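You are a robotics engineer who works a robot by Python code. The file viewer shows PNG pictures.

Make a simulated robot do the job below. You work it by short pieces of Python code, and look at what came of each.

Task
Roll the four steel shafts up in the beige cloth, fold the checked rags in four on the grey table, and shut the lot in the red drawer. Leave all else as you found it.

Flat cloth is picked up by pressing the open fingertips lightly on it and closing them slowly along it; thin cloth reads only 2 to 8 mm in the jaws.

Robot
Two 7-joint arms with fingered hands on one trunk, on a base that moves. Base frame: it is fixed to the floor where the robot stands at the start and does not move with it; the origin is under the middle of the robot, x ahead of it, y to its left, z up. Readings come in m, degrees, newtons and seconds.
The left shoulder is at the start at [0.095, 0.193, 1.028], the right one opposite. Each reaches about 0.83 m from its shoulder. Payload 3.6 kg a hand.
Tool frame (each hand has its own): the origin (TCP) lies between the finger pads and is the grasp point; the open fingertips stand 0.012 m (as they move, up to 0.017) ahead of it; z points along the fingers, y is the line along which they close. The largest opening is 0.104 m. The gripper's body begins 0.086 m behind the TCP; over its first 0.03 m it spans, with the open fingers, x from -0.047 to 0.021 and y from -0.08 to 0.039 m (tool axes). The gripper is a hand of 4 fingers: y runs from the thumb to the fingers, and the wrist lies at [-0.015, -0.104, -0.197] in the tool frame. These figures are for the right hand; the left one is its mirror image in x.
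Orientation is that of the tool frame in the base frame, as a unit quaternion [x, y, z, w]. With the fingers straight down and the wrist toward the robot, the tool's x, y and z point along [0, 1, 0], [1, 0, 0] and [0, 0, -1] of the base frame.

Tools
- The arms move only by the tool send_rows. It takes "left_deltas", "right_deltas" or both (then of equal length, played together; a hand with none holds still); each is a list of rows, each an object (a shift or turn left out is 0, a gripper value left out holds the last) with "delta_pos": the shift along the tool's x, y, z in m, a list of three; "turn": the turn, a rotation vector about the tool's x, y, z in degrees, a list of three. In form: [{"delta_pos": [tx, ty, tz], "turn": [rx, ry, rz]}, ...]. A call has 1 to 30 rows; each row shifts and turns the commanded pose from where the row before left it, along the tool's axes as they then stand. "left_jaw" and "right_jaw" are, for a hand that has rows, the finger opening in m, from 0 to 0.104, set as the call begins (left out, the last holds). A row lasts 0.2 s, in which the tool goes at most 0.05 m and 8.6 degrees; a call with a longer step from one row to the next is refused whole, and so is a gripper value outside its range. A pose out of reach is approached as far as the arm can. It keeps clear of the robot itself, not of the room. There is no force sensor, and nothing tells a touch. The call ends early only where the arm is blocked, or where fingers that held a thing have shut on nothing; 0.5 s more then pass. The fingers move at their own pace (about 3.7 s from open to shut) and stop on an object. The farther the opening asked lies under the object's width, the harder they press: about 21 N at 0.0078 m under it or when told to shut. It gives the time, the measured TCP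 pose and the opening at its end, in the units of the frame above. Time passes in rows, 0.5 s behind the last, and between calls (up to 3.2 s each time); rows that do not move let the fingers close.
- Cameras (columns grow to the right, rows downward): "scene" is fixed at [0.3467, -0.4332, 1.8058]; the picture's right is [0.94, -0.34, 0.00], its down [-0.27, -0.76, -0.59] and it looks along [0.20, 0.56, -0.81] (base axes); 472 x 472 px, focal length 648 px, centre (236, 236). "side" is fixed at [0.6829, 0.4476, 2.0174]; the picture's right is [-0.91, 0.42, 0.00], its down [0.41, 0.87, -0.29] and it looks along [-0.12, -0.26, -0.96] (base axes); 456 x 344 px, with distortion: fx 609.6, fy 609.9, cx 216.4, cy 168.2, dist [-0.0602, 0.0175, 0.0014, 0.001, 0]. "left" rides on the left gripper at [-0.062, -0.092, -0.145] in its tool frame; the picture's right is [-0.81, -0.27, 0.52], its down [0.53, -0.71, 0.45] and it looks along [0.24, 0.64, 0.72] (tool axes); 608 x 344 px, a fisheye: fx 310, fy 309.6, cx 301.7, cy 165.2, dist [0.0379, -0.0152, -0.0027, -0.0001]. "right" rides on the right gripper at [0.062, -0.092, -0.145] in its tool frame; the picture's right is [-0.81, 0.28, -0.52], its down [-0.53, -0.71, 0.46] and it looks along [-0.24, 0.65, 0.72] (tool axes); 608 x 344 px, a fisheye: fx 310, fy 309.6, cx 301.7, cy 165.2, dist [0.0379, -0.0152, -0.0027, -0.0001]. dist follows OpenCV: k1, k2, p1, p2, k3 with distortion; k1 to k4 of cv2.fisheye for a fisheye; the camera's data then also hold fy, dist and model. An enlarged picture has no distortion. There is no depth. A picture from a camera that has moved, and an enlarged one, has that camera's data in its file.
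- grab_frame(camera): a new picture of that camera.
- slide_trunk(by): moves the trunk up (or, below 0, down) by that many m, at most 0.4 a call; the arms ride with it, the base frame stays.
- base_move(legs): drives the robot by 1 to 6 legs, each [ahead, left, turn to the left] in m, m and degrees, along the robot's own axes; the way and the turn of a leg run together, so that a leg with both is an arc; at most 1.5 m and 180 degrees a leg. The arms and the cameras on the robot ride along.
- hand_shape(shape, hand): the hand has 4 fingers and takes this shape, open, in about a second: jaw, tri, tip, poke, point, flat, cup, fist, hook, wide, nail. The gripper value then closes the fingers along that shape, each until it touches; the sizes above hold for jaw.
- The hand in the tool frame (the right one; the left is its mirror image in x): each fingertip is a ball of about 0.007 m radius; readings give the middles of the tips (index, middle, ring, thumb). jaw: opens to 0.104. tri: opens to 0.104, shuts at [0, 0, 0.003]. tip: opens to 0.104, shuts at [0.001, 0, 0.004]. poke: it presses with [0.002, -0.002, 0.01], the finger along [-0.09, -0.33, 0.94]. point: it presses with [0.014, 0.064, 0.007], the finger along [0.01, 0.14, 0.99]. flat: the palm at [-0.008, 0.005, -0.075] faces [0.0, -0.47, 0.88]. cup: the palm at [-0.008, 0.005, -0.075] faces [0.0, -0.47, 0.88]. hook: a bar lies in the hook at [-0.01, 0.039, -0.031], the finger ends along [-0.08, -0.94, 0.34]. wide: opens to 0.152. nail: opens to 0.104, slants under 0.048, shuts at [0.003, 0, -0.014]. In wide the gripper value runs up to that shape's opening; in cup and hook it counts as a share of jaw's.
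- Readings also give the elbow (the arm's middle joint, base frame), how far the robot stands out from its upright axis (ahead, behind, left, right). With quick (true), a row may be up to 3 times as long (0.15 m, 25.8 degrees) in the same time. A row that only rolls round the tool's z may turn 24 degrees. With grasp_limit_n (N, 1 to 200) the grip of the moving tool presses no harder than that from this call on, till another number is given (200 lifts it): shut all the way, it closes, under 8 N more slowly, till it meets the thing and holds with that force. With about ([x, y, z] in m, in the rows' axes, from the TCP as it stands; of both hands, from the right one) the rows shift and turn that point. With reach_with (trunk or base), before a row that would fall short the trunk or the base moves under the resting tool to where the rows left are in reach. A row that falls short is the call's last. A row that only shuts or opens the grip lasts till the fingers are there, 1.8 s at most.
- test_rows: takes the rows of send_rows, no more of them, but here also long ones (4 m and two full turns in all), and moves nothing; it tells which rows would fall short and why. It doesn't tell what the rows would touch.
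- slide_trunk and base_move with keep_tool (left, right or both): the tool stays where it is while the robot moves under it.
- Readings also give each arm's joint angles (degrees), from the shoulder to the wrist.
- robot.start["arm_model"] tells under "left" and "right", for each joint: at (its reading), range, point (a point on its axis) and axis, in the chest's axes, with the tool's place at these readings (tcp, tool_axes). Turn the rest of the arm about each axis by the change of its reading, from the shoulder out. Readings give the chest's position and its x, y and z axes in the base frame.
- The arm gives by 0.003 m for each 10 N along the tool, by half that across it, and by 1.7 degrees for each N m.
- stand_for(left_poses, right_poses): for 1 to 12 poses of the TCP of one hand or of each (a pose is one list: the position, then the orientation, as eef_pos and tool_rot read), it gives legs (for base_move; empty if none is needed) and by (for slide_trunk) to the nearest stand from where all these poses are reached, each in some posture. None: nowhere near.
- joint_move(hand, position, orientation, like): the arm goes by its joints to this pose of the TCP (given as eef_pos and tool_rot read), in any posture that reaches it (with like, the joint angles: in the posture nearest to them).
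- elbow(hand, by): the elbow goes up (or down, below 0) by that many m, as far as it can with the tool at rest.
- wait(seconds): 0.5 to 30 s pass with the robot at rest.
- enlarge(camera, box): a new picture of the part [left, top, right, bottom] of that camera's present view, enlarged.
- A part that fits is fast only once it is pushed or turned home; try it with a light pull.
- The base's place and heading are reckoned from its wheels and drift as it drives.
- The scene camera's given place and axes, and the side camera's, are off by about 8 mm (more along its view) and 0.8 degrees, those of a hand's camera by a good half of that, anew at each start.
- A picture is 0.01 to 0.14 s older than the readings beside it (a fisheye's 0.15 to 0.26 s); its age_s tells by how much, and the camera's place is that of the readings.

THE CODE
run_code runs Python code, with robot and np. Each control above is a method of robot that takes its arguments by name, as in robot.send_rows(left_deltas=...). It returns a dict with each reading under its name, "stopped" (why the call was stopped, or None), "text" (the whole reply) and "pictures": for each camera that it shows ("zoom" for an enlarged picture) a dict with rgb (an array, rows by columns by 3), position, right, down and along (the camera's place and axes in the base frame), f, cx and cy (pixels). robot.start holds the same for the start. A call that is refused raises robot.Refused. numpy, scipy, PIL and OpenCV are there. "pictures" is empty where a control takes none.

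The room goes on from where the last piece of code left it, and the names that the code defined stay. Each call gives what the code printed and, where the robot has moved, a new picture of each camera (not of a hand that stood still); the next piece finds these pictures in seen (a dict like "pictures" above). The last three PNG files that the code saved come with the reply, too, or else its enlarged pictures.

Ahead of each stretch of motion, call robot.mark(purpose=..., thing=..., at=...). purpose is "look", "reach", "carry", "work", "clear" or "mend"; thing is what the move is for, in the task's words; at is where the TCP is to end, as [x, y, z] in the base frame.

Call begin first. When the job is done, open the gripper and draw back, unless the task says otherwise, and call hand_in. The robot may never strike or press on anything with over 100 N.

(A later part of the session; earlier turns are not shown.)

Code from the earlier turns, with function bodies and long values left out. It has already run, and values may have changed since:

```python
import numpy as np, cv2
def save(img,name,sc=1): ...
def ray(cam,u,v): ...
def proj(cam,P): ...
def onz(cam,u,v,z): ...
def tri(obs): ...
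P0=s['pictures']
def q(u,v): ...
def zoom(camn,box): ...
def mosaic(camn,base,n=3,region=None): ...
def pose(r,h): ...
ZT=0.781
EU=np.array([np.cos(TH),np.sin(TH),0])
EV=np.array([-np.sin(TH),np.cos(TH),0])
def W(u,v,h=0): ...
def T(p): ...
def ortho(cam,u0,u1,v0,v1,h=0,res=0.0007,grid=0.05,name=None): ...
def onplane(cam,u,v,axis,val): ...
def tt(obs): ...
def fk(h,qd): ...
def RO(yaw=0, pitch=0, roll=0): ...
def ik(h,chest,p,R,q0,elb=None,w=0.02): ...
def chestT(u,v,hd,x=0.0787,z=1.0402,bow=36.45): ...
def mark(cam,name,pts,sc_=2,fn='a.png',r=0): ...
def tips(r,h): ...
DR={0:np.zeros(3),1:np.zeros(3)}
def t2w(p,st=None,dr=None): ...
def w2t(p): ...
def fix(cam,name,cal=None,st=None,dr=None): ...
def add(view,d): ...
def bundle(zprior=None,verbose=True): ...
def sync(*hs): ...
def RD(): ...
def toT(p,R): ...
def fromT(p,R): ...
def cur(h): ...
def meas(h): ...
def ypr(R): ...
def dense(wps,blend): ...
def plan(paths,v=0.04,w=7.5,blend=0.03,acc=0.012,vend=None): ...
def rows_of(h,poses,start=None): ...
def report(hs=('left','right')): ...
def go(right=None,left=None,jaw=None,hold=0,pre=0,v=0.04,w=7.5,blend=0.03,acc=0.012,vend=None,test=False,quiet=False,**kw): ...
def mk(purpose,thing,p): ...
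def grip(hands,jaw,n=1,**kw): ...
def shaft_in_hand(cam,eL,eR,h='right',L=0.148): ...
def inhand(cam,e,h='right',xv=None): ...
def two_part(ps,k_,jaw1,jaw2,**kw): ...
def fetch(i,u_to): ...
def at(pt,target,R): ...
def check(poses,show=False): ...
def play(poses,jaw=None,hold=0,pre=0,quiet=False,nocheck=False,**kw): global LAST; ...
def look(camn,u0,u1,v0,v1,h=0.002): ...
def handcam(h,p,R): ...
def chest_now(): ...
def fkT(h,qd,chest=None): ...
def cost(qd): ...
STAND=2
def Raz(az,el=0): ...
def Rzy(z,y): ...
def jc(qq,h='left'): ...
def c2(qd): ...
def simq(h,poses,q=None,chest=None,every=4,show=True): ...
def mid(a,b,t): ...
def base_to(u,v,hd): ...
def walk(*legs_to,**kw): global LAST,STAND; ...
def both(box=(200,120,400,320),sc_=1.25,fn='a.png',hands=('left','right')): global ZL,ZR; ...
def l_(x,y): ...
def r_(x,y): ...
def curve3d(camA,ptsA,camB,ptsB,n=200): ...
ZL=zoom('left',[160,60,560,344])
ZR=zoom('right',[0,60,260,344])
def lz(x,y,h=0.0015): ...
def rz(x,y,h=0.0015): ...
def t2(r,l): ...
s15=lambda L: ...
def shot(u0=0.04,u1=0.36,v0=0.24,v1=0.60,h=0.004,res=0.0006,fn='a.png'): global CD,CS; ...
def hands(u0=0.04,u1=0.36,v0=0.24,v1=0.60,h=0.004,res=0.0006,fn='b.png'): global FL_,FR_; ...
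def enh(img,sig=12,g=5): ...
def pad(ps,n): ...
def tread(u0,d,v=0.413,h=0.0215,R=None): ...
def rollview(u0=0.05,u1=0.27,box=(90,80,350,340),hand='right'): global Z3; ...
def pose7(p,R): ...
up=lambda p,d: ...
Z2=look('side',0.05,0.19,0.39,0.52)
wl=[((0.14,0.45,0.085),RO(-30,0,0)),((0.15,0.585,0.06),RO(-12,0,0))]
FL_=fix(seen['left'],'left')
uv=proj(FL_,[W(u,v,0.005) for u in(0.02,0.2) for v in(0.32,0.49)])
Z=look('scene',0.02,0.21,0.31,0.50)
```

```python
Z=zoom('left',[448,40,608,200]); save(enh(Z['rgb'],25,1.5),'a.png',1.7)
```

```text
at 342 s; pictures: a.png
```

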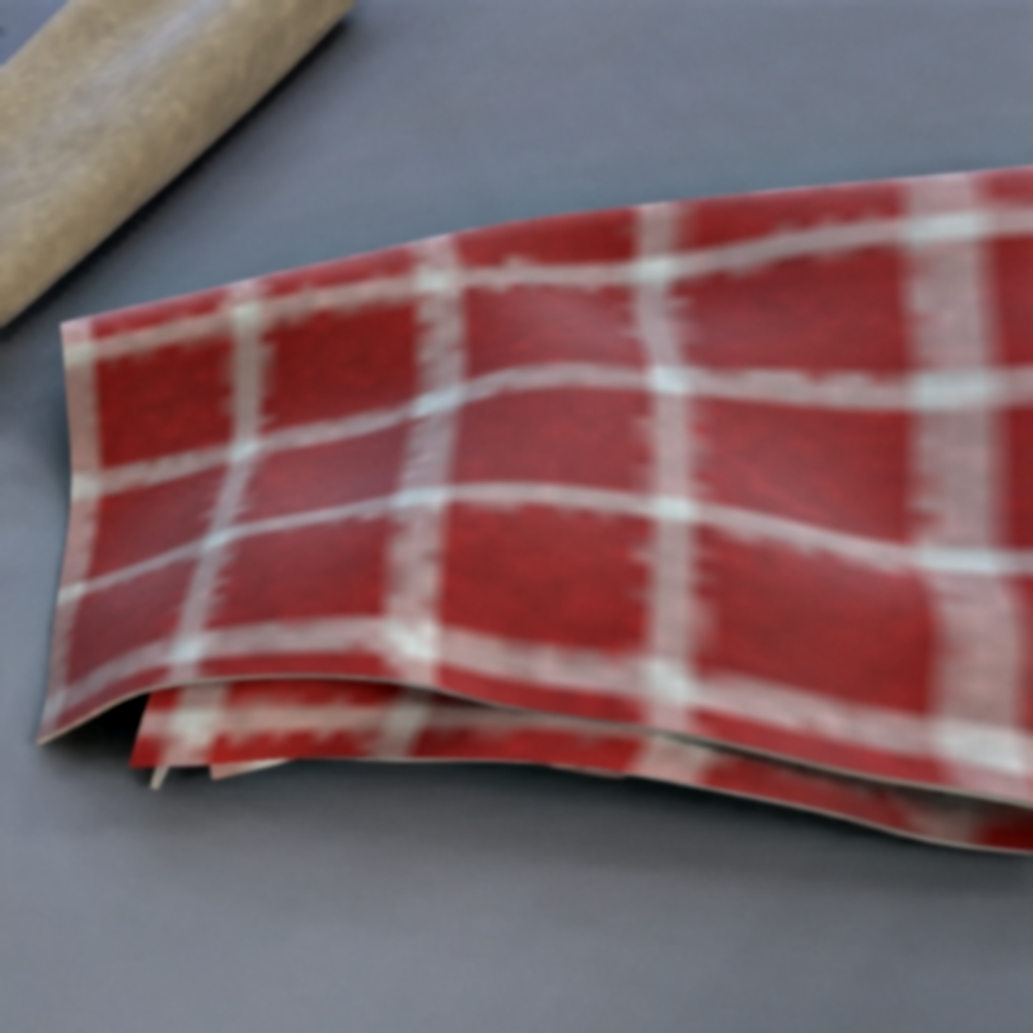

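```python
qL=np.array([95,55,-45,100,65,-78,25.]); qR=np.array([130,15,-95,95,-120,85,-90.])
def reach(h,st,p,R,q0=None,elb=None):
    q,e,pts=ik(h,chestT(*st),np.array(p,float),R,q0 if q0 is not None else (qL if h=='left' else qR),elb=elb)
    return q,e,pts
for st in [(-0.385,0.169,9.4),(-0.42,0.17,8),(-0.42,0.22,0)]:
    print('stand',st)
    for h,p,R in [('left',(-0.10,0.55,-0.10),RO(-52,0,0)),('left',(-0.10,0.42,-0.10),RO(-52,0,0)),('left',(-0.10,0.30,-0.10),RO(-52,0,0)),('left',(-0.10,0.18,-0.10),RO(-52,0,0)),('left',(-0.10,0.42,-0.10),RO(0,0,0)),
                  ('left',(-0.12,0.42,0.12),RO(-52,0,0)),('left',(-0.12,0.55,0.12),RO(-52,0,0)),
                  ('right',(-0.10,0.18,-0.10),RO(30,0,0)),('right',(-0.10,0.33,-0.10),RO(30,0,0)),('right',(-0.08,0.2,0.12),RO(30,0,0)),
                  ('left',(0.34,0.41,0.01),RO(0,0,0)),('left',(0.33,0.20,0.01),RO(-52,0,0)),('left',(0.28,0.62,0.01),RO(0,0,0)),('right',(0.36,0.15,0.01),RO(0,0,0)),('right',(0.33,0.2,0.01),RO(50,0,0)),('left',(-0.23,0.385,-0.075),RO(0,0,0))]:
        q,e,pts=reach(h,st,p,R); print(' ',h,p,np.round(ypr(R)),np.round(q).astype(int).tolist(),'err %.3f'%e,'elbow',np.round(pts[3],2))
```

```text
stand (-0.385, 0.169, 9.4)
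  left (-0.1, 0.55, -0.1) [-52.   0.   0.] [82, 99, -82, 120, 118, -31, -67] err 0.000 elbow [-0.39  0.68  0.26]
  left (-0.1, 0.42, -0.1) [-52.   0.   0.] [63, 88, -64, 139, 64, -31, -9] err 0.000 elbow [-0.35  0.69  0.22]
  left (-0.1, 0.3, -0.1) [-52.   0.   0.] [137, 48, -147, 144, 8, -35, 73] err 0.012 elbow [-0.14  0.63  0.26]
  left (-0.1, 0.18, -0.1) [-52.   0.   0.] [68, 33, -77, 142, 22, -79, 31] err 0.000 elbow [-0.2   0.55  0.02]
  left (-0.1, 0.42, -0.1) [0. 0. 0.] [83, 83, -93, 144, 12, -51, 77] err 0.040 elbow [-0.32  0.68  0.2 ]
  left (-0.12, 0.42, 0.12) [-52.   0.   0.] [61, 45, 20, 144, 106, -115, 4] err 0.020 elbow [-0.25  0.62  0.06]
  left (-0.12, 0.55, 0.12) [-52.   0.   0.] [113, 112, -66, 128, 128, -70, -47] err 0.000 elbow [-0.46  0.65  0.28]
  right (-0.1, 0.18, -0.1) [30.  0.  0.] [107, 22, -122, 144, -164, 98, -72] err 0.036 elbow [ 0.03 -0.06  0.13]
  right (-0.1, 0.33, -0.1) [30.  0.  0.] [113, -2, -116, 127, -149, 95, -64] err 0.000 elbow [0.03 0.08 0.16]
  right (-0.08, 0.2, 0.12) [30.  0.  0.] [143, 24, -78, 144, -95, 97, -80] err 0.040 elbow [ 0.04 -0.06  0.34]
  left (0.34, 0.41, 0.01) [0. 0. 0.] [109, 18, -58, 53, 48, -65, 21] err 0.000 elbow [-0.04  0.49  0.17]
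  left (0.33, 0.2, 0.01) [-52.   0.   0.] [119, -13, -56, 11, 79, -61, -46] err 0.003 elbow [-0.01  0.33  0.23]
  left (0.28, 0.62, 0.01) [0. 0. 0.] [104, 38, -47, 53, 62, -64, -5] err 0.000 elbow [-0.11  0.59  0.17]
  right (0.36, 0.15, 0.01) [0. 0. 0.] [124, 26, -94, 66, -121, 62, -121] err 0.000 elbow [ 0.05 -0.06  0.23]
  right (0.33, 0.2, 0.01) [50.  0.  0.] [130, 28, -106, 70, -90, 40, -172] err 0.019 elbow [ 0.04 -0.08  0.26]
  left (-0.23, 0.385, -0.075) [0. 0. 0.] [-6, 86, -64, 144, -80, -65, 120] err 0.089 elbow [-0.4   0.68  0.2 ]
stand (-0.42, 0.17, 8)
  left (-0.1, 0.55, -0.1) [-52.   0.   0.] [77, 96, -74, 116, 117, -33, -64] err 0.000 elbow [-0.39  0.68  0.25]
  left (-0.1, 0.42, -0.1) [-52.   0.   0.] [64, 85, -61, 135, 69, -34, -11] err 0.000 elbow [-0.36  0.68  0.21]
  left (-0.1, 0.3, -0.1) [-52.   0.   0.] [65, 61, -62, 142, 42, -57, 15] err 0.000 elbow [-0.29  0.64  0.1 ]
  left (-0.1, 0.18, -0.1) [-52.   0.   0.] [72, 34, -75, 138, 27, -76, 30] err 0.000 elbow [-0.21  0.55  0.03]
  left (-0.1, 0.42, -0.1) [0. 0. 0.] [90, 79, -96, 144, 15, -59, 79] err 0.022 elbow [-0.32  0.68  0.19]
  left (-0.12, 0.42, 0.12) [-52.   0.   0.] [58, 54, 16, 144, 101, -103, 1] err 0.003 elbow [-0.3   0.64  0.09]
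  left (-0.12, 0.55, 0.12) [-52.   0.   0.] [109, 108, -62, 125, 126, -68, -45] err 0.000 elbow [-0.46  0.67  0.28]
  right (-0.1, 0.18, -0.1) [30.  0.  0.] [111, 31, -120, 144, -164, 88, -78] err 0.017 elbow [-0.02 -0.11  0.16]
  right (-0.1, 0.33, -0.1) [30.  0.  0.] [113, 2, -113, 124, -150, 90, -71] err 0.000 elbow [-0.    0.05  0.17]
  right (-0.08, 0.2, 0.12) [30.  0.  0.] [134, 29, -74, 144, -103, 99, -89] err 0.023 elbow [-0.   -0.09  0.29]
  left (0.34, 0.41, 0.01) [0. 0. 0.] [114, 10, -56, 33, 50, -59, 11] err 0.000 elbow [-0.05  0.45  0.2 ]
  left (0.33, 0.2, 0.01) [-52.   0.   0.] [119, -11, -62, 11, 86, -56, -47] err 0.025 elbow [-0.04  0.33  0.22]
  left (0.28, 0.62, 0.01) [0. 0. 0.] [110, 31, -46, 34, 61, -61, -14] err 0.000 elbow [-0.1   0.55  0.19]
  right (0.36, 0.15, 0.01) [0. 0. 0.] [124, 16, -94, 47, -115, 58, -132] err 0.000 elbow [ 0.01 -0.02  0.23]
  right (0.33, 0.2, 0.01) [50.  0.  0.] [130, 23, -107, 62, -90, 37, -172] err 0.034 elbow [ 0.01 -0.06  0.26]
  left (-0.23, 0.385, -0.075) [0. 0. 0.] [9, 90, -67, 144, -71, -56, 125] err 0.095 elbow [-0.4   0.68  0.22]
stand (-0.42, 0.22, 0)
  left (-0.1, 0.55, -0.1) [-52.   0.   0.] [87, 104, -91, 126, 111, -23, -56] err 0.000 elbow [-0.36  0.72  0.28]
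  left (-0.1, 0.42, -0.1) [-52.   0.   0.] [61, 89, -66, 142, 45, -31, 15] err 0.000 elbow [-0.3   0.72  0.22]
  left (-0.1, 0.3, -0.1) [-52.   0.   0.] [137, 44, -147, 144, 5, -42, 86] err 0.011 elbow [-0.09  0.62  0.27]
  left (-0.1, 0.18, -0.1) [-52.   0.   0.] [70, 31, -76, 138, 20, -81, 38] err 0.000 elbow [-0.16  0.55  0.02]
  left (-0.1, 0.42, -0.1) [0. 0. 0.] [84, 77, -94, 144, 11, -63, 87] err 0.050 elbow [-0.26  0.71  0.18]
  left (-0.12, 0.42, 0.12) [-52.   0.   0.] [62, 46, 19, 144, 104, -115, 11] err 0.034 elbow [-0.21  0.64  0.07]
  left (-0.12, 0.55, 0.12) [-52.   0.   0.] [28, 53, 56, 135, 108, -111, -17] err 0.000 elbow [-0.33  0.68  0.08]
  right (-0.1, 0.18, -0.1) [30.  0.  0.] [112, 37, -120, 144, -164, 77, -88] err 0.018 elbow [-0.07 -0.14  0.17]
  right (-0.1, 0.33, -0.1) [30.  0.  0.] [112, 5, -114, 128, -154, 88, -77] err 0.000 elbow [-0.03  0.03  0.16]
  right (-0.08, 0.2, 0.12) [30.  0.  0.] [132, 33, -73, 144, -103, 93, -101] err 0.024 elbow [-0.05 -0.12  0.28]
  left (0.34, 0.41, 0.01) [0. 0. 0.] [108, 23, -56, 53, 46, -66, 25] err 0.000 elbow [-0.04  0.51  0.17]
  left (0.33, 0.2, 0.01) [-52.   0.   0.] [119, -7, -55, 11, 77, -58, -42] err 0.010 elbow [-0.02  0.35  0.23]
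  left (0.28, 0.62, 0.01) [0. 0. 0.] [101, 47, -46, 60, 60, -64, 4] err 0.000 elbow [-0.11  0.63  0.17]
  right (0.36, 0.15, 0.01) [0. 0. 0.] [123, 5, -91, 33, -111, 54, -145] err 0.000 elbow [-0.01  0.03  0.23]
  right (0.33, 0.2, 0.01) [50.  0.  0.] [131, 17, -110, 61, -90, 34, -172] err 0.047 elbow [-0.02 -0.04  0.26]
  left (-0.23, 0.385, -0.075) [0. 0. 0.] [-52, -5, -4, 144, -43, -1, 37] err 0.093 elbow [-0.63  0.38  0.21]
at 342 s; pictures: none, as the robot has not moved
```

```python
TEST=[('left',(0.43,0.233,0.01),RO()),('left',(0.47,0.233,0.125),RO()),('left',(0.315,0.233,0.02),RO()),('right',(0.43,0.052,0.01),RO()),('right',(0.47,0.052,0.125),RO()),('right',(0.315,0.052,0.02),RO()),
('left',(0.34,0.148,0.01),RO(-90,0,0)),('left',(0.43,0.176,0.14),RO(-90,0,0)),('left',(0.325,0.04,0.026),RO(-90,14,0)),
('left',(0.4625,0.515,0.01),RO()),('left',(0.48,0.515,0.125),RO()),('right',(0.4625,0.333,0.01),RO()),('right',(0.48,0.333,0.125),RO()),('left',(0.345,0.515,0.02),RO()),
('left',(0.375,0.43,0.01),RO(-90,0,0)),('left',(0.45,0.43,0.14),RO(-90,0,0)),('left',(0.43,0.605,0.01),RO()),('right',(0.23,0.413,0.025),RO()),('right',(0.38,0.413,0.025),RO())]
for st in [(-0.23,0.22,6),(-0.20,0.23,3)]:
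    print('stand',st)
    for h,p,R in TEST:
        q,e,pts=reach(h,st,p,R); print(' ',h,p,np.round(ypr(R)),np.round(q).astype(int).tolist(),'err %.3f'%e,'elbow',np.round(pts[3],2))
FLk=fix(P0['scene'],'scene')
```

```text
stand (-0.23, 0.22, 6)
  left (0.43, 0.233, 0.01) [0. 0. 0.] [108, 7, -68, 74, 36, -80, 54] err 0.000 elbow [0.14 0.47 0.16]
  left (0.47, 0.233, 0.125) [0. 0. 0.] [123, 1, -66, 57, 47, -82, 45] err 0.000 elbow [0.16 0.43 0.24]
  left (0.315, 0.233, 0.02) [0. 0. 0.] [105, 17, -72, 106, 37, -96, 71] err 0.000 elbow [0.13 0.52 0.15]
  right (0.43, 0.052, 0.01) [0. 0. 0.] [121, 52, -89, 97, -125, 65, -121] err 0.000 elbow [ 0.12 -0.17  0.23]
  right (0.47, 0.052, 0.125) [0. 0. 0.] [132, 46, -84, 83, -113, 73, -134] err 0.000 elbow [ 0.14 -0.14  0.27]
  right (0.315, 0.052, 0.02) [0. 0. 0.] [117, 65, -85, 125, -130, 75, -109] err 0.000 elbow [ 0.07 -0.21  0.22]
  left (0.34, 0.148, 0.01) [-90.   0.   0.] [106, 2, -61, 64, 84, -77, -43] err 0.000 elbow [0.14 0.44 0.15]
  left (0.43, 0.176, 0.14) [-90.   0.   0.] [133, -14, -62, 11, 100, -85, -69] err 0.014 elbow [0.15 0.35 0.29]
  left (0.325, 0.04, 0.026) [-90.  14.   0.] [126, -23, -90, 34, 104, -71, -41] err 0.003 elbow [0.13 0.3  0.24]
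  left (0.4625, 0.515, 0.01) [0. 0. 0.] [103, 34, -54, 69, 51, -68, 21] err 0.000 elbow [0.08 0.6  0.16]
  left (0.48, 0.515, 0.125) [0. 0. 0.] [118, 30, -54, 61, 55, -77, 16] err 0.000 elbow [0.11 0.58 0.22]
  right (0.4625, 0.333, 0.01) [0. 0. 0.] [126, 3, -97, 59, -122, 68, -110] err 0.000 elbow [0.19 0.08 0.24]
  right (0.48, 0.333, 0.125) [0. 0. 0.] [135, 0, -92, 49, -113, 74, -122] err 0.000 elbow [0.19 0.1  0.3 ]
  left (0.345, 0.515, 0.02) [0. 0. 0.] [94, 54, -52, 105, 52, -75, 37] err 0.000 elbow [-0.    0.68  0.15]
  left (0.375, 0.43, 0.01) [-90.   0.   0.] [105, 27, -49, 55, 92, -93, -73] err 0.000 elbow [0.11 0.57 0.16]
  left (0.45, 0.43, 0.14) [-90.   0.   0.] [133, 9, -70, 11, 108, -96, -89] err 0.024 elbow [0.15 0.48 0.29]
  left (0.43, 0.605, 0.01) [0. 0. 0.] [100, 45, -49, 71, 58, -66, 12] err 0.000 elbow [0.04 0.65 0.16]
  right (0.23, 0.413, 0.025) [0. 0. 0.] [133, -4, -100, 99, -120, 91, -69] err 0.000 elbow [0.19 0.12 0.28]
  right (0.38, 0.413, 0.025) [0. 0. 0.] [128, -5, -98, 67, -122, 77, -96] err 0.000 elbow [0.19 0.12 0.25]
stand (-0.2, 0.23, 3)
  left (0.43, 0.233, 0.01) [0. 0. 0.] [106, 13, -68, 86, 35, -86, 60] err 0.000 elbow [0.18 0.49 0.15]
  left (0.47, 0.233, 0.125) [0. 0. 0.] [121, 9, -66, 72, 47, -88, 53] err 0.000 elbow [0.2  0.46 0.23]
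  left (0.315, 0.233, 0.02) [0. 0. 0.] [105, 20, -73, 115, 37, -101, 77] err 0.000 elbow [0.16 0.52 0.14]
  right (0.43, 0.052, 0.01) [0. 0. 0.] [120, 52, -89, 102, -126, 66, -119] err 0.000 elbow [ 0.13 -0.17  0.22]
  right (0.47, 0.052, 0.125) [0. 0. 0.] [131, 46, -84, 90, -114, 74, -132] err 0.000 elbow [ 0.15 -0.15  0.27]
  right (0.315, 0.052, 0.02) [0. 0. 0.] [117, 65, -85, 130, -131, 76, -108] err 0.000 elbow [ 0.08 -0.22  0.22]
  left (0.34, 0.148, 0.01) [-90.   0.   0.] [104, 10, -63, 78, 83, -75, -34] err 0.000 elbow [0.18 0.47 0.14]
  left (0.43, 0.176, 0.14) [-90.   0.   0.] [124, -3, -51, 38, 87, -89, -53] err 0.000 elbow [0.2  0.4  0.25]
  left (0.325, 0.04, 0.026) [-90.  14.   0.] [115, -16, -70, 52, 77, -81, -29] err 0.000 elbow [0.18 0.33 0.2 ]
  left (0.4625, 0.515, 0.01) [0. 0. 0.] [98, 44, -53, 84, 51, -71, 29] err 0.000 elbow [0.1  0.64 0.15]
  left (0.48, 0.515, 0.125) [0. 0. 0.] [114, 40, -53, 77, 57, -81, 24] err 0.000 elbow [0.13 0.62 0.21]
  right (0.4625, 0.333, 0.01) [0. 0. 0.] [126, 4, -98, 67, -123, 70, -105] err 0.000 elbow [0.22 0.07 0.24]
  right (0.48, 0.333, 0.125) [0. 0. 0.] [136, 1, -92, 59, -114, 76, -116] err 0.000 elbow [0.21 0.08 0.3 ]
  left (0.345, 0.515, 0.02) [0. 0. 0.] [89, 62, -50, 115, 53, -75, 43] err 0.000 elbow [0.01 0.7  0.16]
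  left (0.375, 0.43, 0.01) [-90.   0.   0.] [100, 37, -49, 73, 96, -90, -64] err 0.000 elbow [0.12 0.61 0.15]
  left (0.45, 0.43, 0.14) [-90.   0.   0.] [126, 17, -44, 27, 86, -105, -79] err 0.000 elbow [0.19 0.51 0.27]
  left (0.43, 0.605, 0.01) [0. 0. 0.] [94, 55, -48, 85, 59, -67, 19] err 0.000 elbow [0.05 0.68 0.16]
  right (0.23, 0.413, 0.025) [0. 0. 0.] [134, -7, -100, 103, -119, 93, -65] err 0.000 elbow [0.2  0.13 0.28]
  right (0.38, 0.413, 0.025) [0. 0. 0.] [129, -6, -98, 74, -122, 79, -92] err 0.000 elbow [0.21 0.12 0.26]
at 342 s; pictures: none, as the robot has not moved
```

```python
Zd=fix(zoom('side',[240,90,380,215]),'side'); save(Zd['rgb'],'a.png',1.6)
Zs=fix(zoom('scene',[230,370,332,472]),'scene'); save(Zs['rgb'],'b.png',1.4)
Fd=fix(seen['side'],'side')
for z in (0.35,0.45,0.55):
    a=T(onz(Fd,272,126,z)); b=T(onz(Fd,326,176,z)); m=(a+b)/2-np.array([-0.385,0.169,0]); c,s_=np.cos(np.radians(9.4)),np.sin(np.radians(9.4))
    print(z,a[:2],b[:2],'ahead',round(c*m[0]+s_*m[1],3),'left',round(-s_*m[0]+c*m[1],3))
```

```text
0.35 [-0.2501  0.0653] [-0.2852  0.2762] ahead 0.116 left -0.017
0.45 [-0.2211  0.0915] [-0.2541  0.2898] ahead 0.149 left -0.003
0.55 [-0.1922  0.1177] [-0.2231  0.3034] ahead 0.182 left 0.012
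at 342 s; pictures: a.png, b.png
```

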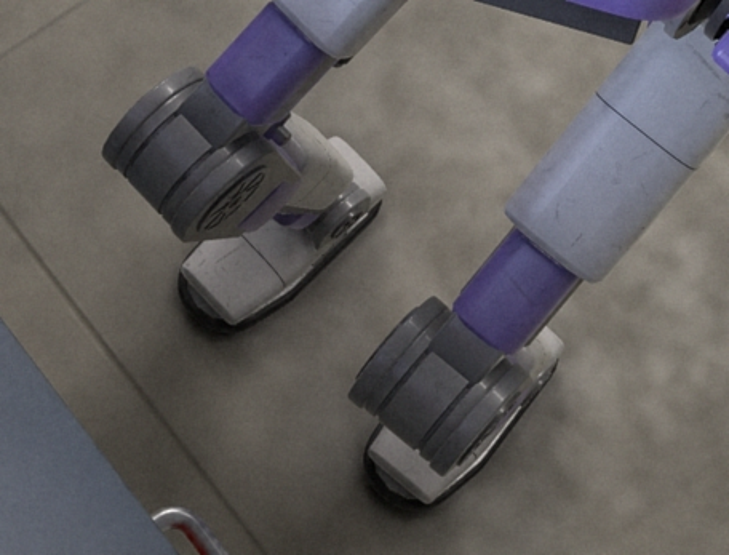

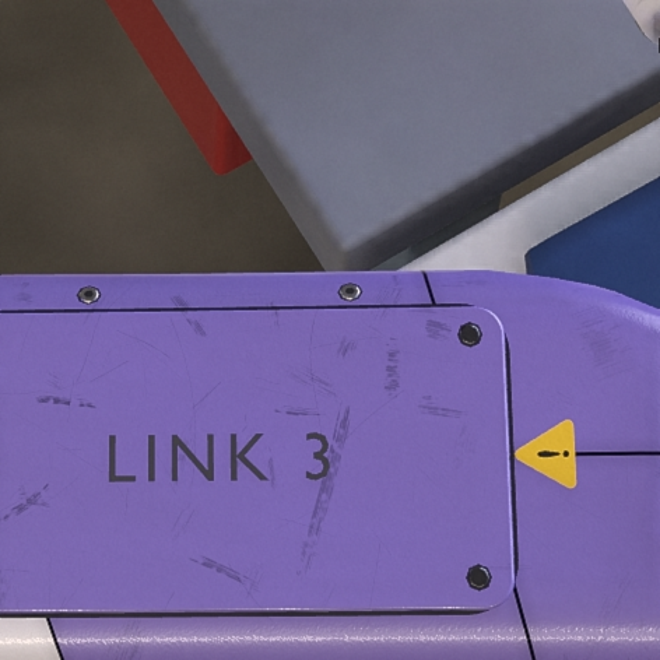

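```python
mk('reach','purple checked rag',(0.326,0.13,0.10))
walk((-0.20,0.23,3))
print(DR)
```

```text
base [-0.2051  0.225 ] 2.6 None t 344.3
 left at [0.3691 0.5871 0.0601] ypr [-18.5  -0.2  -0.1] off [0. 0. 0.] open 0.097 elbow [0.01 0.71 0.18] q [92, 65, -43, 96, 76, -69, 2]
    tips [[-0.006, 0.055, 0.0041], [0.0112, 0.0571, 0.0044], [0.0279, 0.0568, 0.0], [-0.0004, -0.0574, 0.0017]] tip h [0.0562 0.0558 0.0602 0.0582]
 right at [0.3202 0.1336 0.1004] ypr [-1.   0.1 -0.1] off [0. 0. 0.] open 0.0395 elbow [ 0.14 -0.16  0.28] q [134, 48, -88, 125, -118, 87, -99]
    tips [[0.006, 0.027, 0.004], [-0.0114, 0.0268, 0.0027], [-0.0265, 0.0261, 0.0011], [-0.0003, -0.0274, 0.004]] tip h [0.0964 0.0977 0.0993 0.0964]
{0: array([0., 0., 0.]), 1: array([-0.0027,  0.0001,  0.003 ]), 2: array([-0.0027,  0.0001,  0.003 ]), 3: array([-0.0027,  0.0001,  0.003 ]), 4: array([-0.0027,  0.0001,  0.003 ])}
at 344 s; pictures: scene, right, left, side
```

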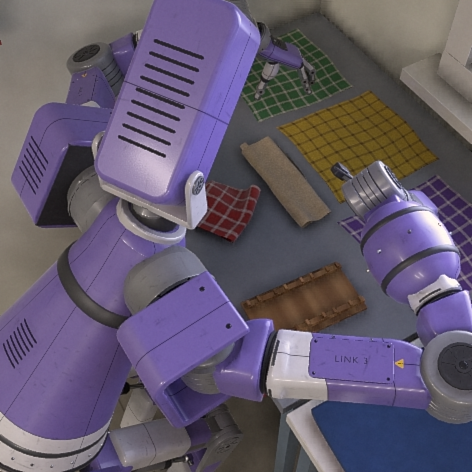

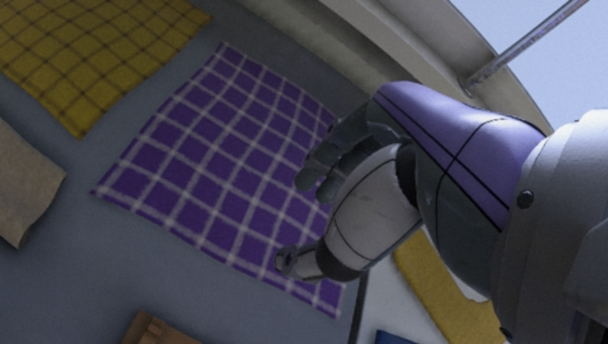

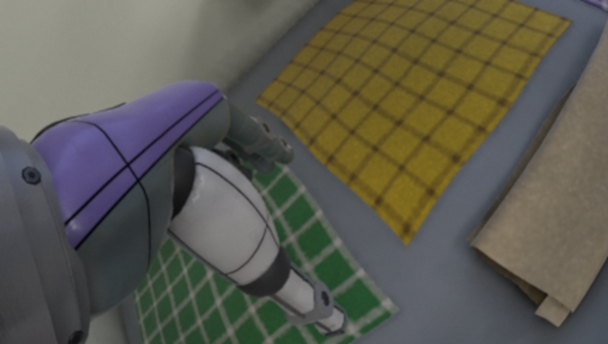

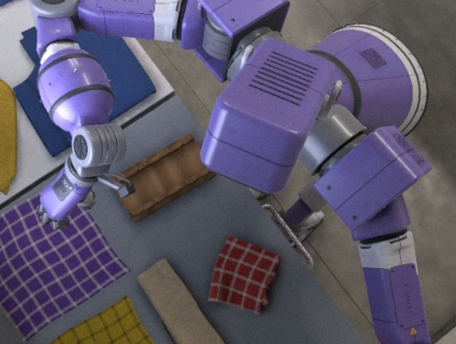

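```python
FL_=fix(seen['left'],'left'); FR_=fix(seen['right'],'right')
for nm,c,xy,ref in [('pNL',FR_,(89.5,193),(0.294,0.267)),('pFL',FR_,(221,41.5),(0.544,0.266)),('pNR',FR_,(336,319.5),(0.296,0.018)),('yNR',FR_,(78,139.5),(0.327,0.302)),('yNR',FL_,(572.5,19),(0.327,0.302)),('yNL',FL_,(407,246.5),(0.329,0.549)),('yFL',FL_,(257,102),(0.579,0.543)),('gNR',FL_,(399.5,310),(0.304,0.584))]:
    p=T(onz(c,*xy,ZT+0.001)); print(nm,p[:2],np.round((p[:2]-ref)*1000,1))
save(np.hstack([ortho(fix(P0['side'],'side'),0.25,0.62,-0.03,0.33,0.001,0.0006),ortho(FR_,0.25,0.62,-0.03,0.33,0.001,0.0006)]),'a.png')
```

```text
pNL [0.2994 0.2681] [5.4 1.1]
pFL [0.5458 0.2677] [1.8 1.7]
pNR [0.3021 0.0238] [6.1 5.8]
yNR [0.3322 0.3058] [5.2 3.8]
yNR [0.333 0.301] [ 6. -1.]
yNL [0.3339 0.5533] [4.9 4.3]
yFL [0.5789 0.5463] [-0.1  3.3]
gNR [0.3071 0.5857] [3.1 1.7]
at 344 s; pictures: a.png
```

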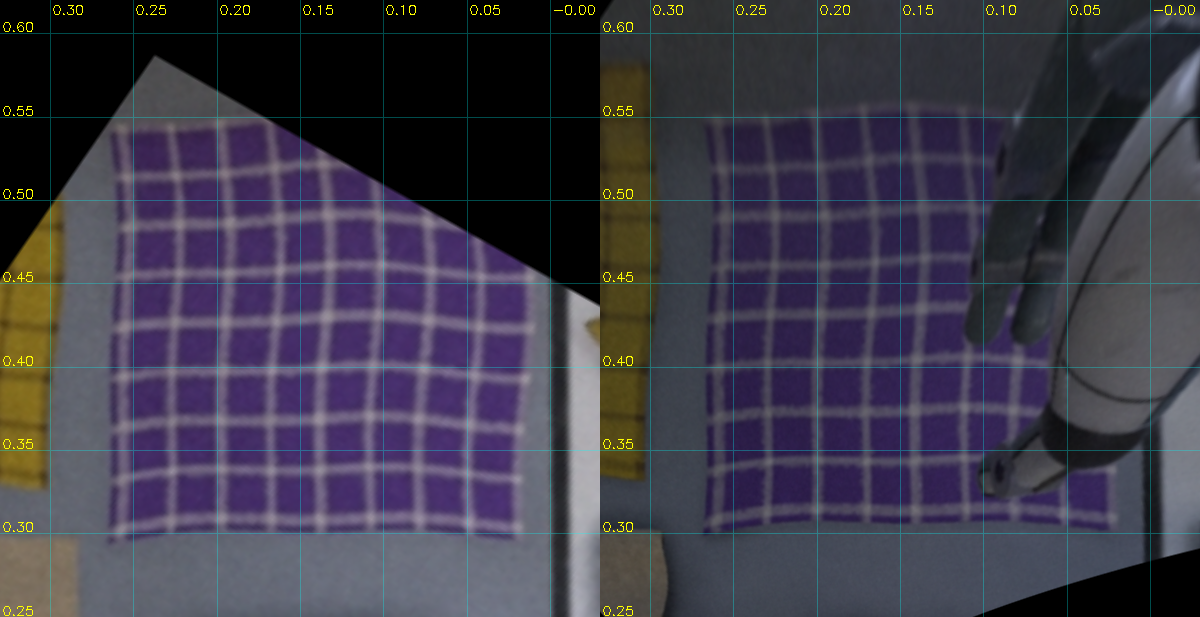

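```python
dw=-0.0045*EU-0.0025*EV; DR[STAND]=DR[STAND]+np.array([dw[0],dw[1],0]); sync()
def pinch2(PL,PR,viaL,viaR,thing,R=None,jaw=0.045):
    R=R or RO()
    mk('reach',thing,PL)
    go(left=viaL+[(up(PL,0.026),R),(PL,R)],right=viaR+[(up(PR,0.026),R),(PR,R)],jaw=jaw,v=0.035,acc=0.009,vend=0.0025,blend=0.02)
    grip(['right','left'],0.0,n=2,grasp_limit_n=20)
    both()
PL=np.array([0.432,0.228,0.0078]); PR=np.array([0.433,0.044,0.0078])
pinch2(PL,PR,[((0.41,0.36,0.065),RO(-6,0,0))],[((0.39,0.07,0.075),RO())],'purple checked rag')
```

```text
t 348.5 rows 20
 right at [0.4331 0.0441 0.0116] ypr [-0.  -0.3 -0.4] off [0.1 0.1 3.8] open 0.045 elbow [ 0.13 -0.17  0.23] q [122, 51, -91, 99, -125, 64, -121]
    tips [[0.0054, 0.03, 0.0036], [-0.0109, 0.0298, 0.003], [-0.0273, 0.0295, 0.0009], [0.0004, -0.0311, 0.0025]] tip h [0.0081 0.0088 0.011  0.0089]
 left at [0.4326 0.2282 0.0119] ypr [ 0.2 -0.2 -0. ] off [0.6 0.2 4.1] open 0.0447 elbow [0.17 0.47 0.14] q [103, 11, -64, 83, 32, -87, 56]
    tips [[-0.006, 0.0284, 0.0045], [0.0107, 0.029, 0.0043], [0.0279, 0.0297, -0.0005], [-0.0005, -0.0302, 0.0032]] tip h [0.0075 0.0077 0.0125 0.0086]
t 351.3 rows 2
 right at [0.4328 0.0449 0.0122] ypr [ 0.2 -0.   0.2] off [-0.2  0.9  4.4] open 0.0 elbow [ 0.13 -0.17  0.23] q [122, 51, -91, 99, -124, 64, -121]
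    tips [[0.0055, 0.0034, 0.0058], [-0.011, 0.0053, 0.0035], [-0.0265, -0.0004, 0.0009], [-0.0013, -0.0086, 0.0032]] tip h [0.0064 0.0087 0.0112 0.009 ]
 left at [0.4327 0.228  0.0126] ypr [ 0.2 -0.2 -0. ] off [ 0.7 -0.   4.8] open 0.0 elbow [0.17 0.47 0.14] q [103, 11, -64, 83, 32, -87, 56]
    tips [[-0.0067, 0.0038, 0.0038], [0.0114, 0.0036, 0.0038], [0.0283, 0.0001, 0.001], [0.0008, -0.01, 0.0045]] tip h [0.0088 0.0088 0.0116 0.0081]
at 351 s; pictures: scene, right, left, side, a.png
```

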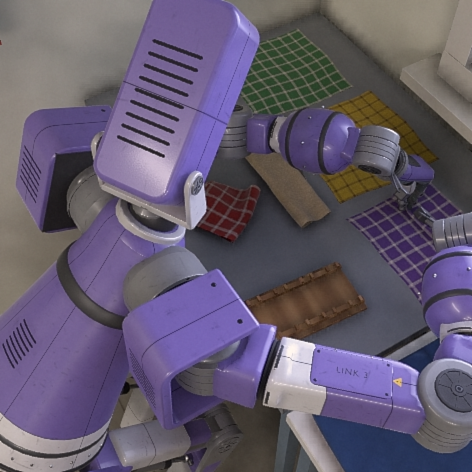

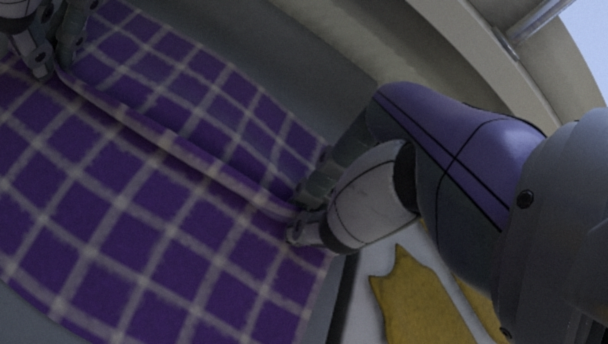

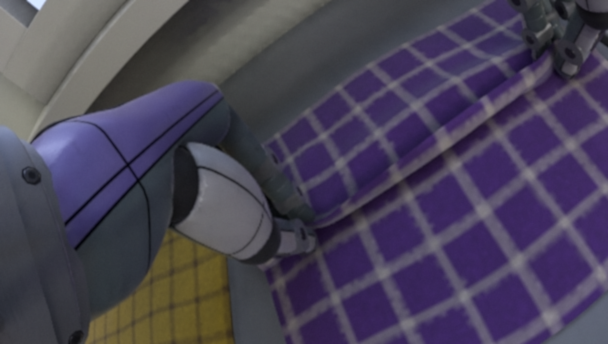

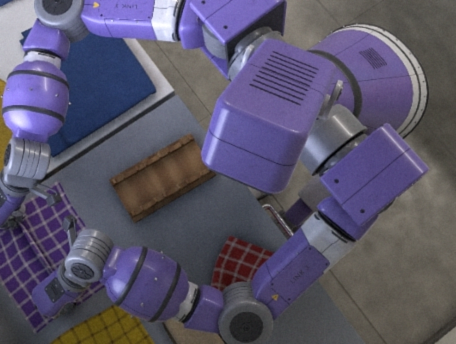

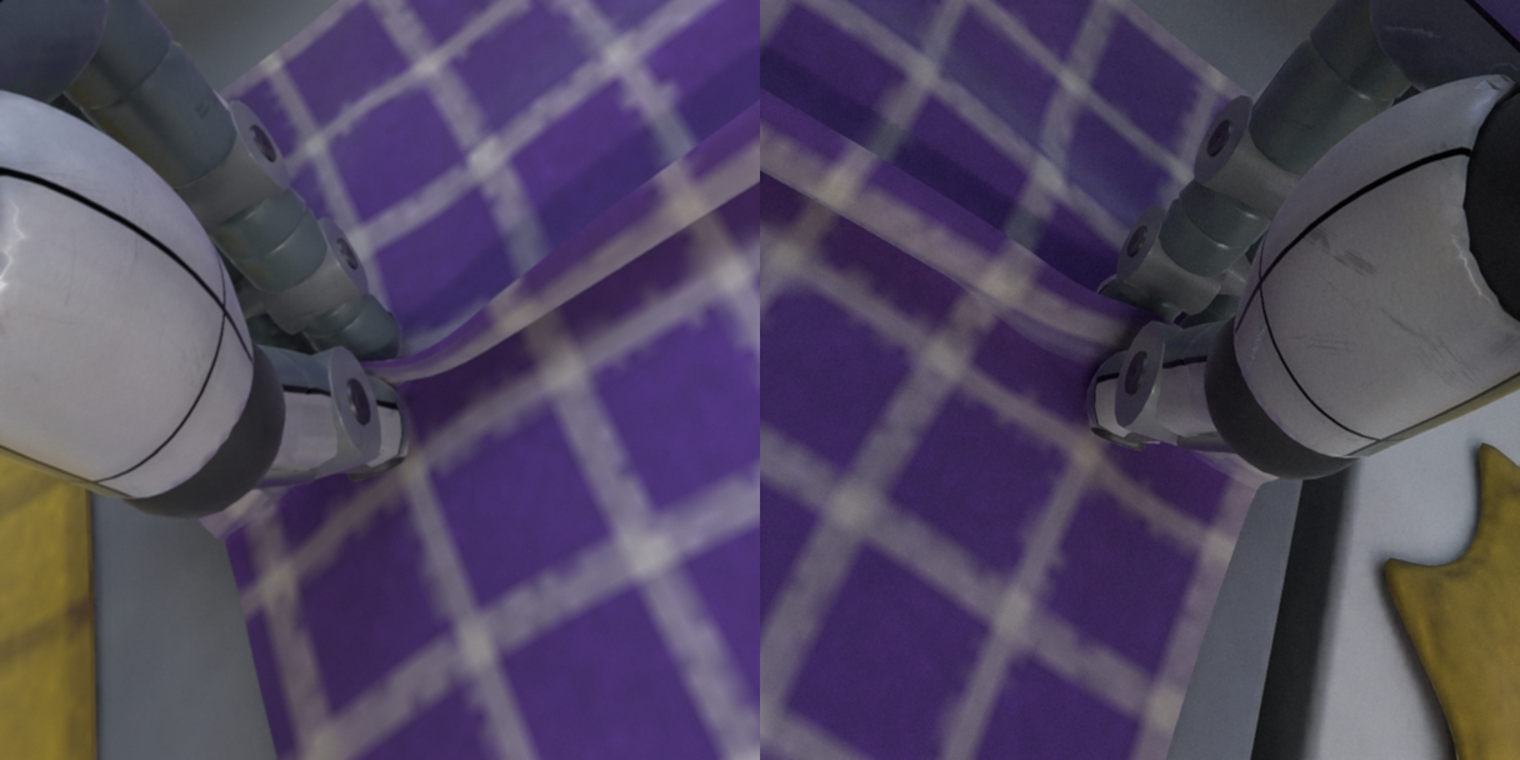

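```python
def lift2(PL,PR,u1,thing,h=0.125):
    mk('work',thing,(u1,PL[1],h))
    f=lambda P,dv:[(up(P,0.05),RO()),((P[0]+0.3*(u1-P[0]),P[1]+dv,h-0.012),RO()),((u1,P[1]+dv,h),RO())]
    go(left=f(PL,0.001),right=f(PR,-0.001),v=0.024,acc=0.007,blend=0.03)
    both(box=(60,20,400,344))
lift2(PL,PR,0.472,'purple checked rag')
Z=fix(zoom('scene',[350,130,472,300]),'scene'); save(Z['rgb'],'b.png',1.6)
```

```text
t 353.6 rows 9
 right at [0.472  0.0438 0.1261] ypr [-0.   0.2  0. ] off [-0.   0.8  1.1] open 0.0 elbow [ 0.15 -0.15  0.28] q [133, 45, -86, 86, -112, 72, -134]
    tips [[0.0055, 0.0034, 0.0058], [-0.011, 0.0053, 0.0035], [-0.0265, -0.0004, 0.0009], [-0.0006, -0.0074, 0.0041]] tip h [0.1203 0.1226 0.1252 0.122 ]
 left at [0.4722 0.229  0.1266] ypr [-0.   0.2  0. ] off [ 0.2 -0.   1.6] open 0.0 elbow [0.19 0.44 0.21] q [117, 5, -58, 68, 39, -91, 47]
    tips [[-0.0067, 0.0038, 0.0038], [0.0114, 0.0036, 0.0038], [0.0283, 0.0001, 0.001], [0.0008, -0.01, 0.0045]] tip h [0.1228 0.1228 0.1256 0.1221]
at 355 s; pictures: scene, right, left, side, a.png, b.png
```

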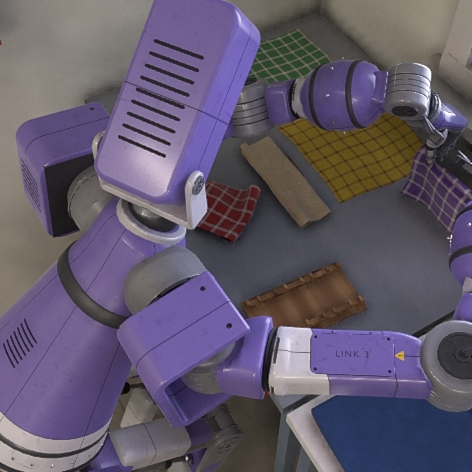

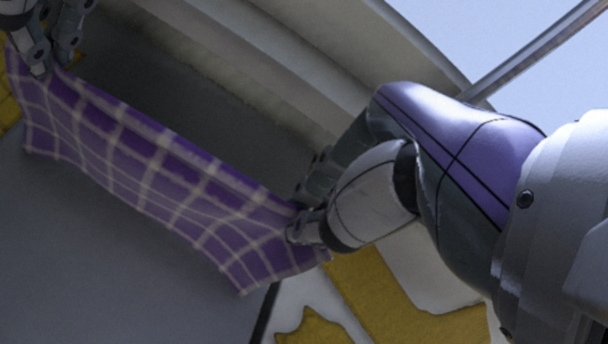

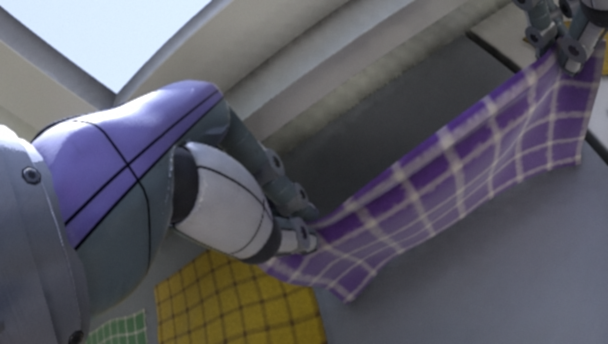

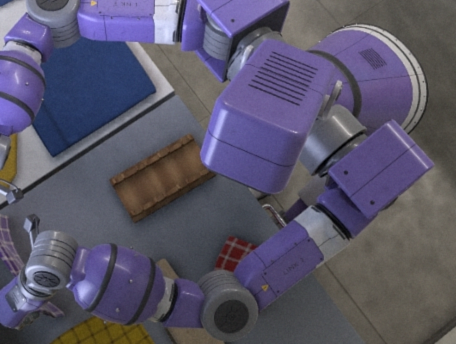

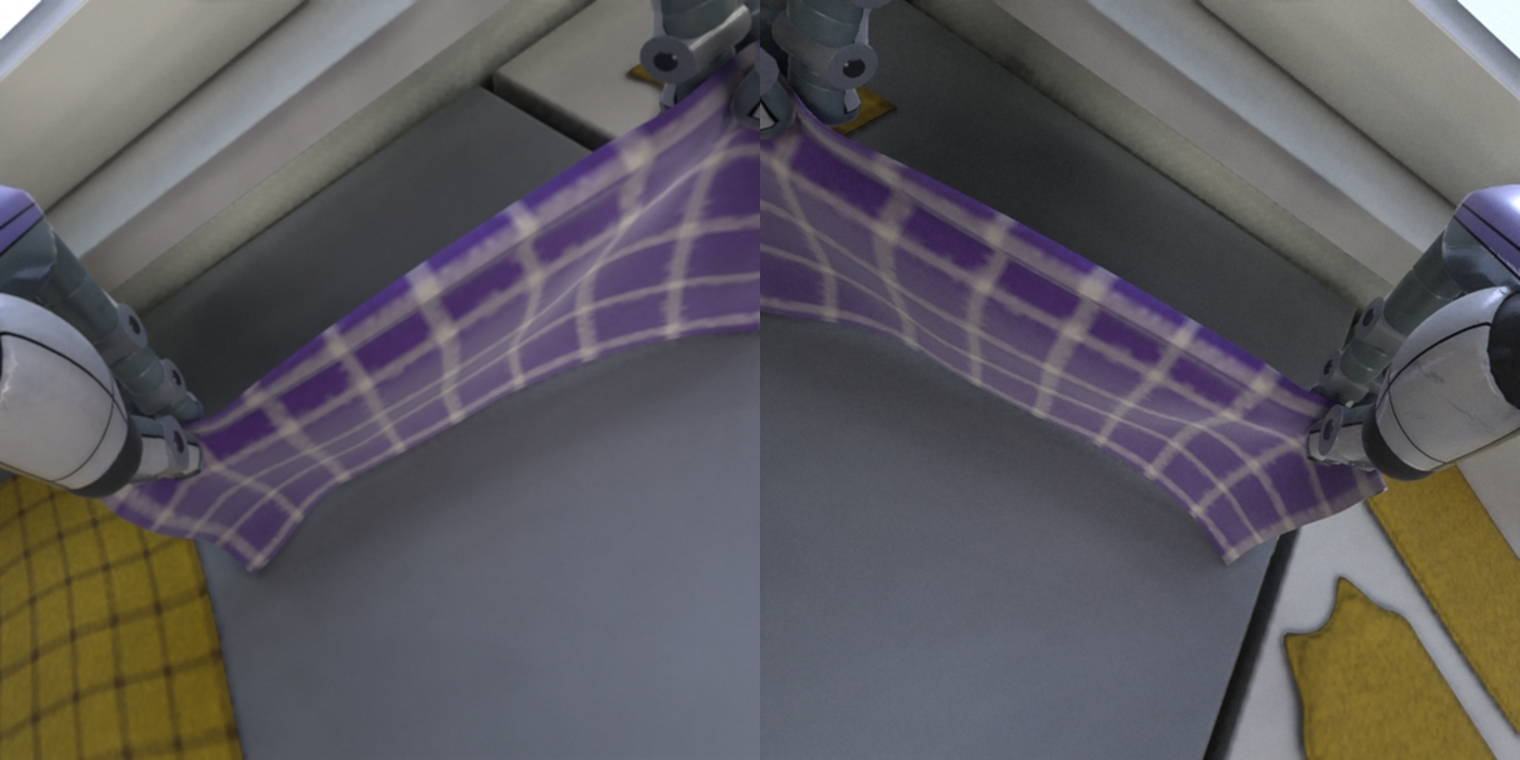

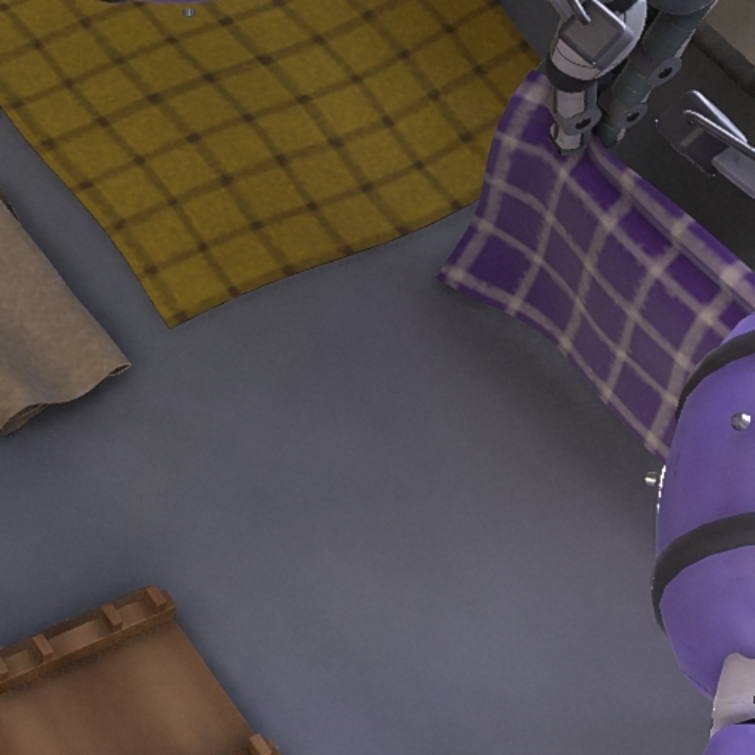

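```python
CL=fix(ZL,'left'); CR=fix(ZR,'right'); FR_=fix(seen['right'],'right'); FL_=fix(seen['left'],'left')
print('left corner',tt([(CL,254/1.25,574/1.25),(Z,439/1.6,277/1.6)]),tt([(CL,254/1.25,574/1.25),(FR_,24,152)]))
print('right corner',tt([(CR,(1227-760)/1.25,565/1.25),(FL_,581,163)]))
print('edge',tt([(CL,340/1.25,479/1.25),(Z,560/1.6,345/1.6)]),tt([(CL,402/1.25,448/1.25),(Z,610/1.6,398/1.6)]),tt([(CL,457/1.25,418/1.25),(Z,655/1.6,452/1.6)]))
```

```text
left corner (array([0.447 , 0.2622, 0.0061]), [0.0, 0.0]) (array([ 0.4512,  0.2679, -0.0093]), [0.0004, 0.0004])
right corner (array([0.4413, 0.0251, 0.0116]), [0.0, 0.0])
edge (array([0.4671, 0.2012, 0.0098]), [0.0008, 0.0008]) (array([0.4672, 0.1676, 0.0091]), [0.0004, 0.0004]) (array([0.4702, 0.1383, 0.0013]), [0.0004, 0.0004])
at 355 s; pictures: none, as the robot has not moved
```

```python
def lay2(vL,vR,u0,u1,thing):
    pts=[(u0-0.038,0.114),(u0-0.038-0.40*(u0-0.038-u1),0.066),(u1+0.02,0.030),(u1,0.019)]
    mk('work',thing,(u1,vL,0.019))
    go(left=[((u,vL,h),RO()) for u,h in pts],right=[((u,vR,h),RO()) for u,h in pts],v=0.018,acc=0.006,blend=0.02)
lay2(0.229,0.043,0.472,0.312,'purple checked rag')
shot(0.24,0.48,-0.03,0.33,0.003,0.0006); hands(0.24,0.48,-0.03,0.33,0.003,0.0006)
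```

```text
t 358.0 rows 14
 right at [0.3119 0.0437 0.02  ] ypr [-0.   0.2  0. ] off [-0.1  0.7  1. ] open 0.0 elbow [ 0.07 -0.22  0.24] q [123, 65, -92, 128, -130, 73, -107]
    tips [[0.0055, 0.0034, 0.0058], [-0.011, 0.0053, 0.0035], [-0.0265, -0.0004, 0.0009], [-0.0006, -0.0074, 0.0041]] tip h [0.0142 0.0165 0.0191 0.0159]
 left at [0.3127 0.2292 0.0195] ypr [ 0.2 -0.   0.2] off [0.7 0.2 0.5] open 0.0 elbow [0.16 0.51 0.11] q [98, 18, -66, 113, 32, -104, 70]
    tips [[-0.0067, 0.0038, 0.0038], [0.0114, 0.0036, 0.0038], [0.0283, 0.0001, 0.001], [0.0008, -0.01, 0.0045]] tip h [0.0157 0.0157 0.0186 0.015 ]
at 358 s; pictures: scene, right, left, side, a.png, b.png
```

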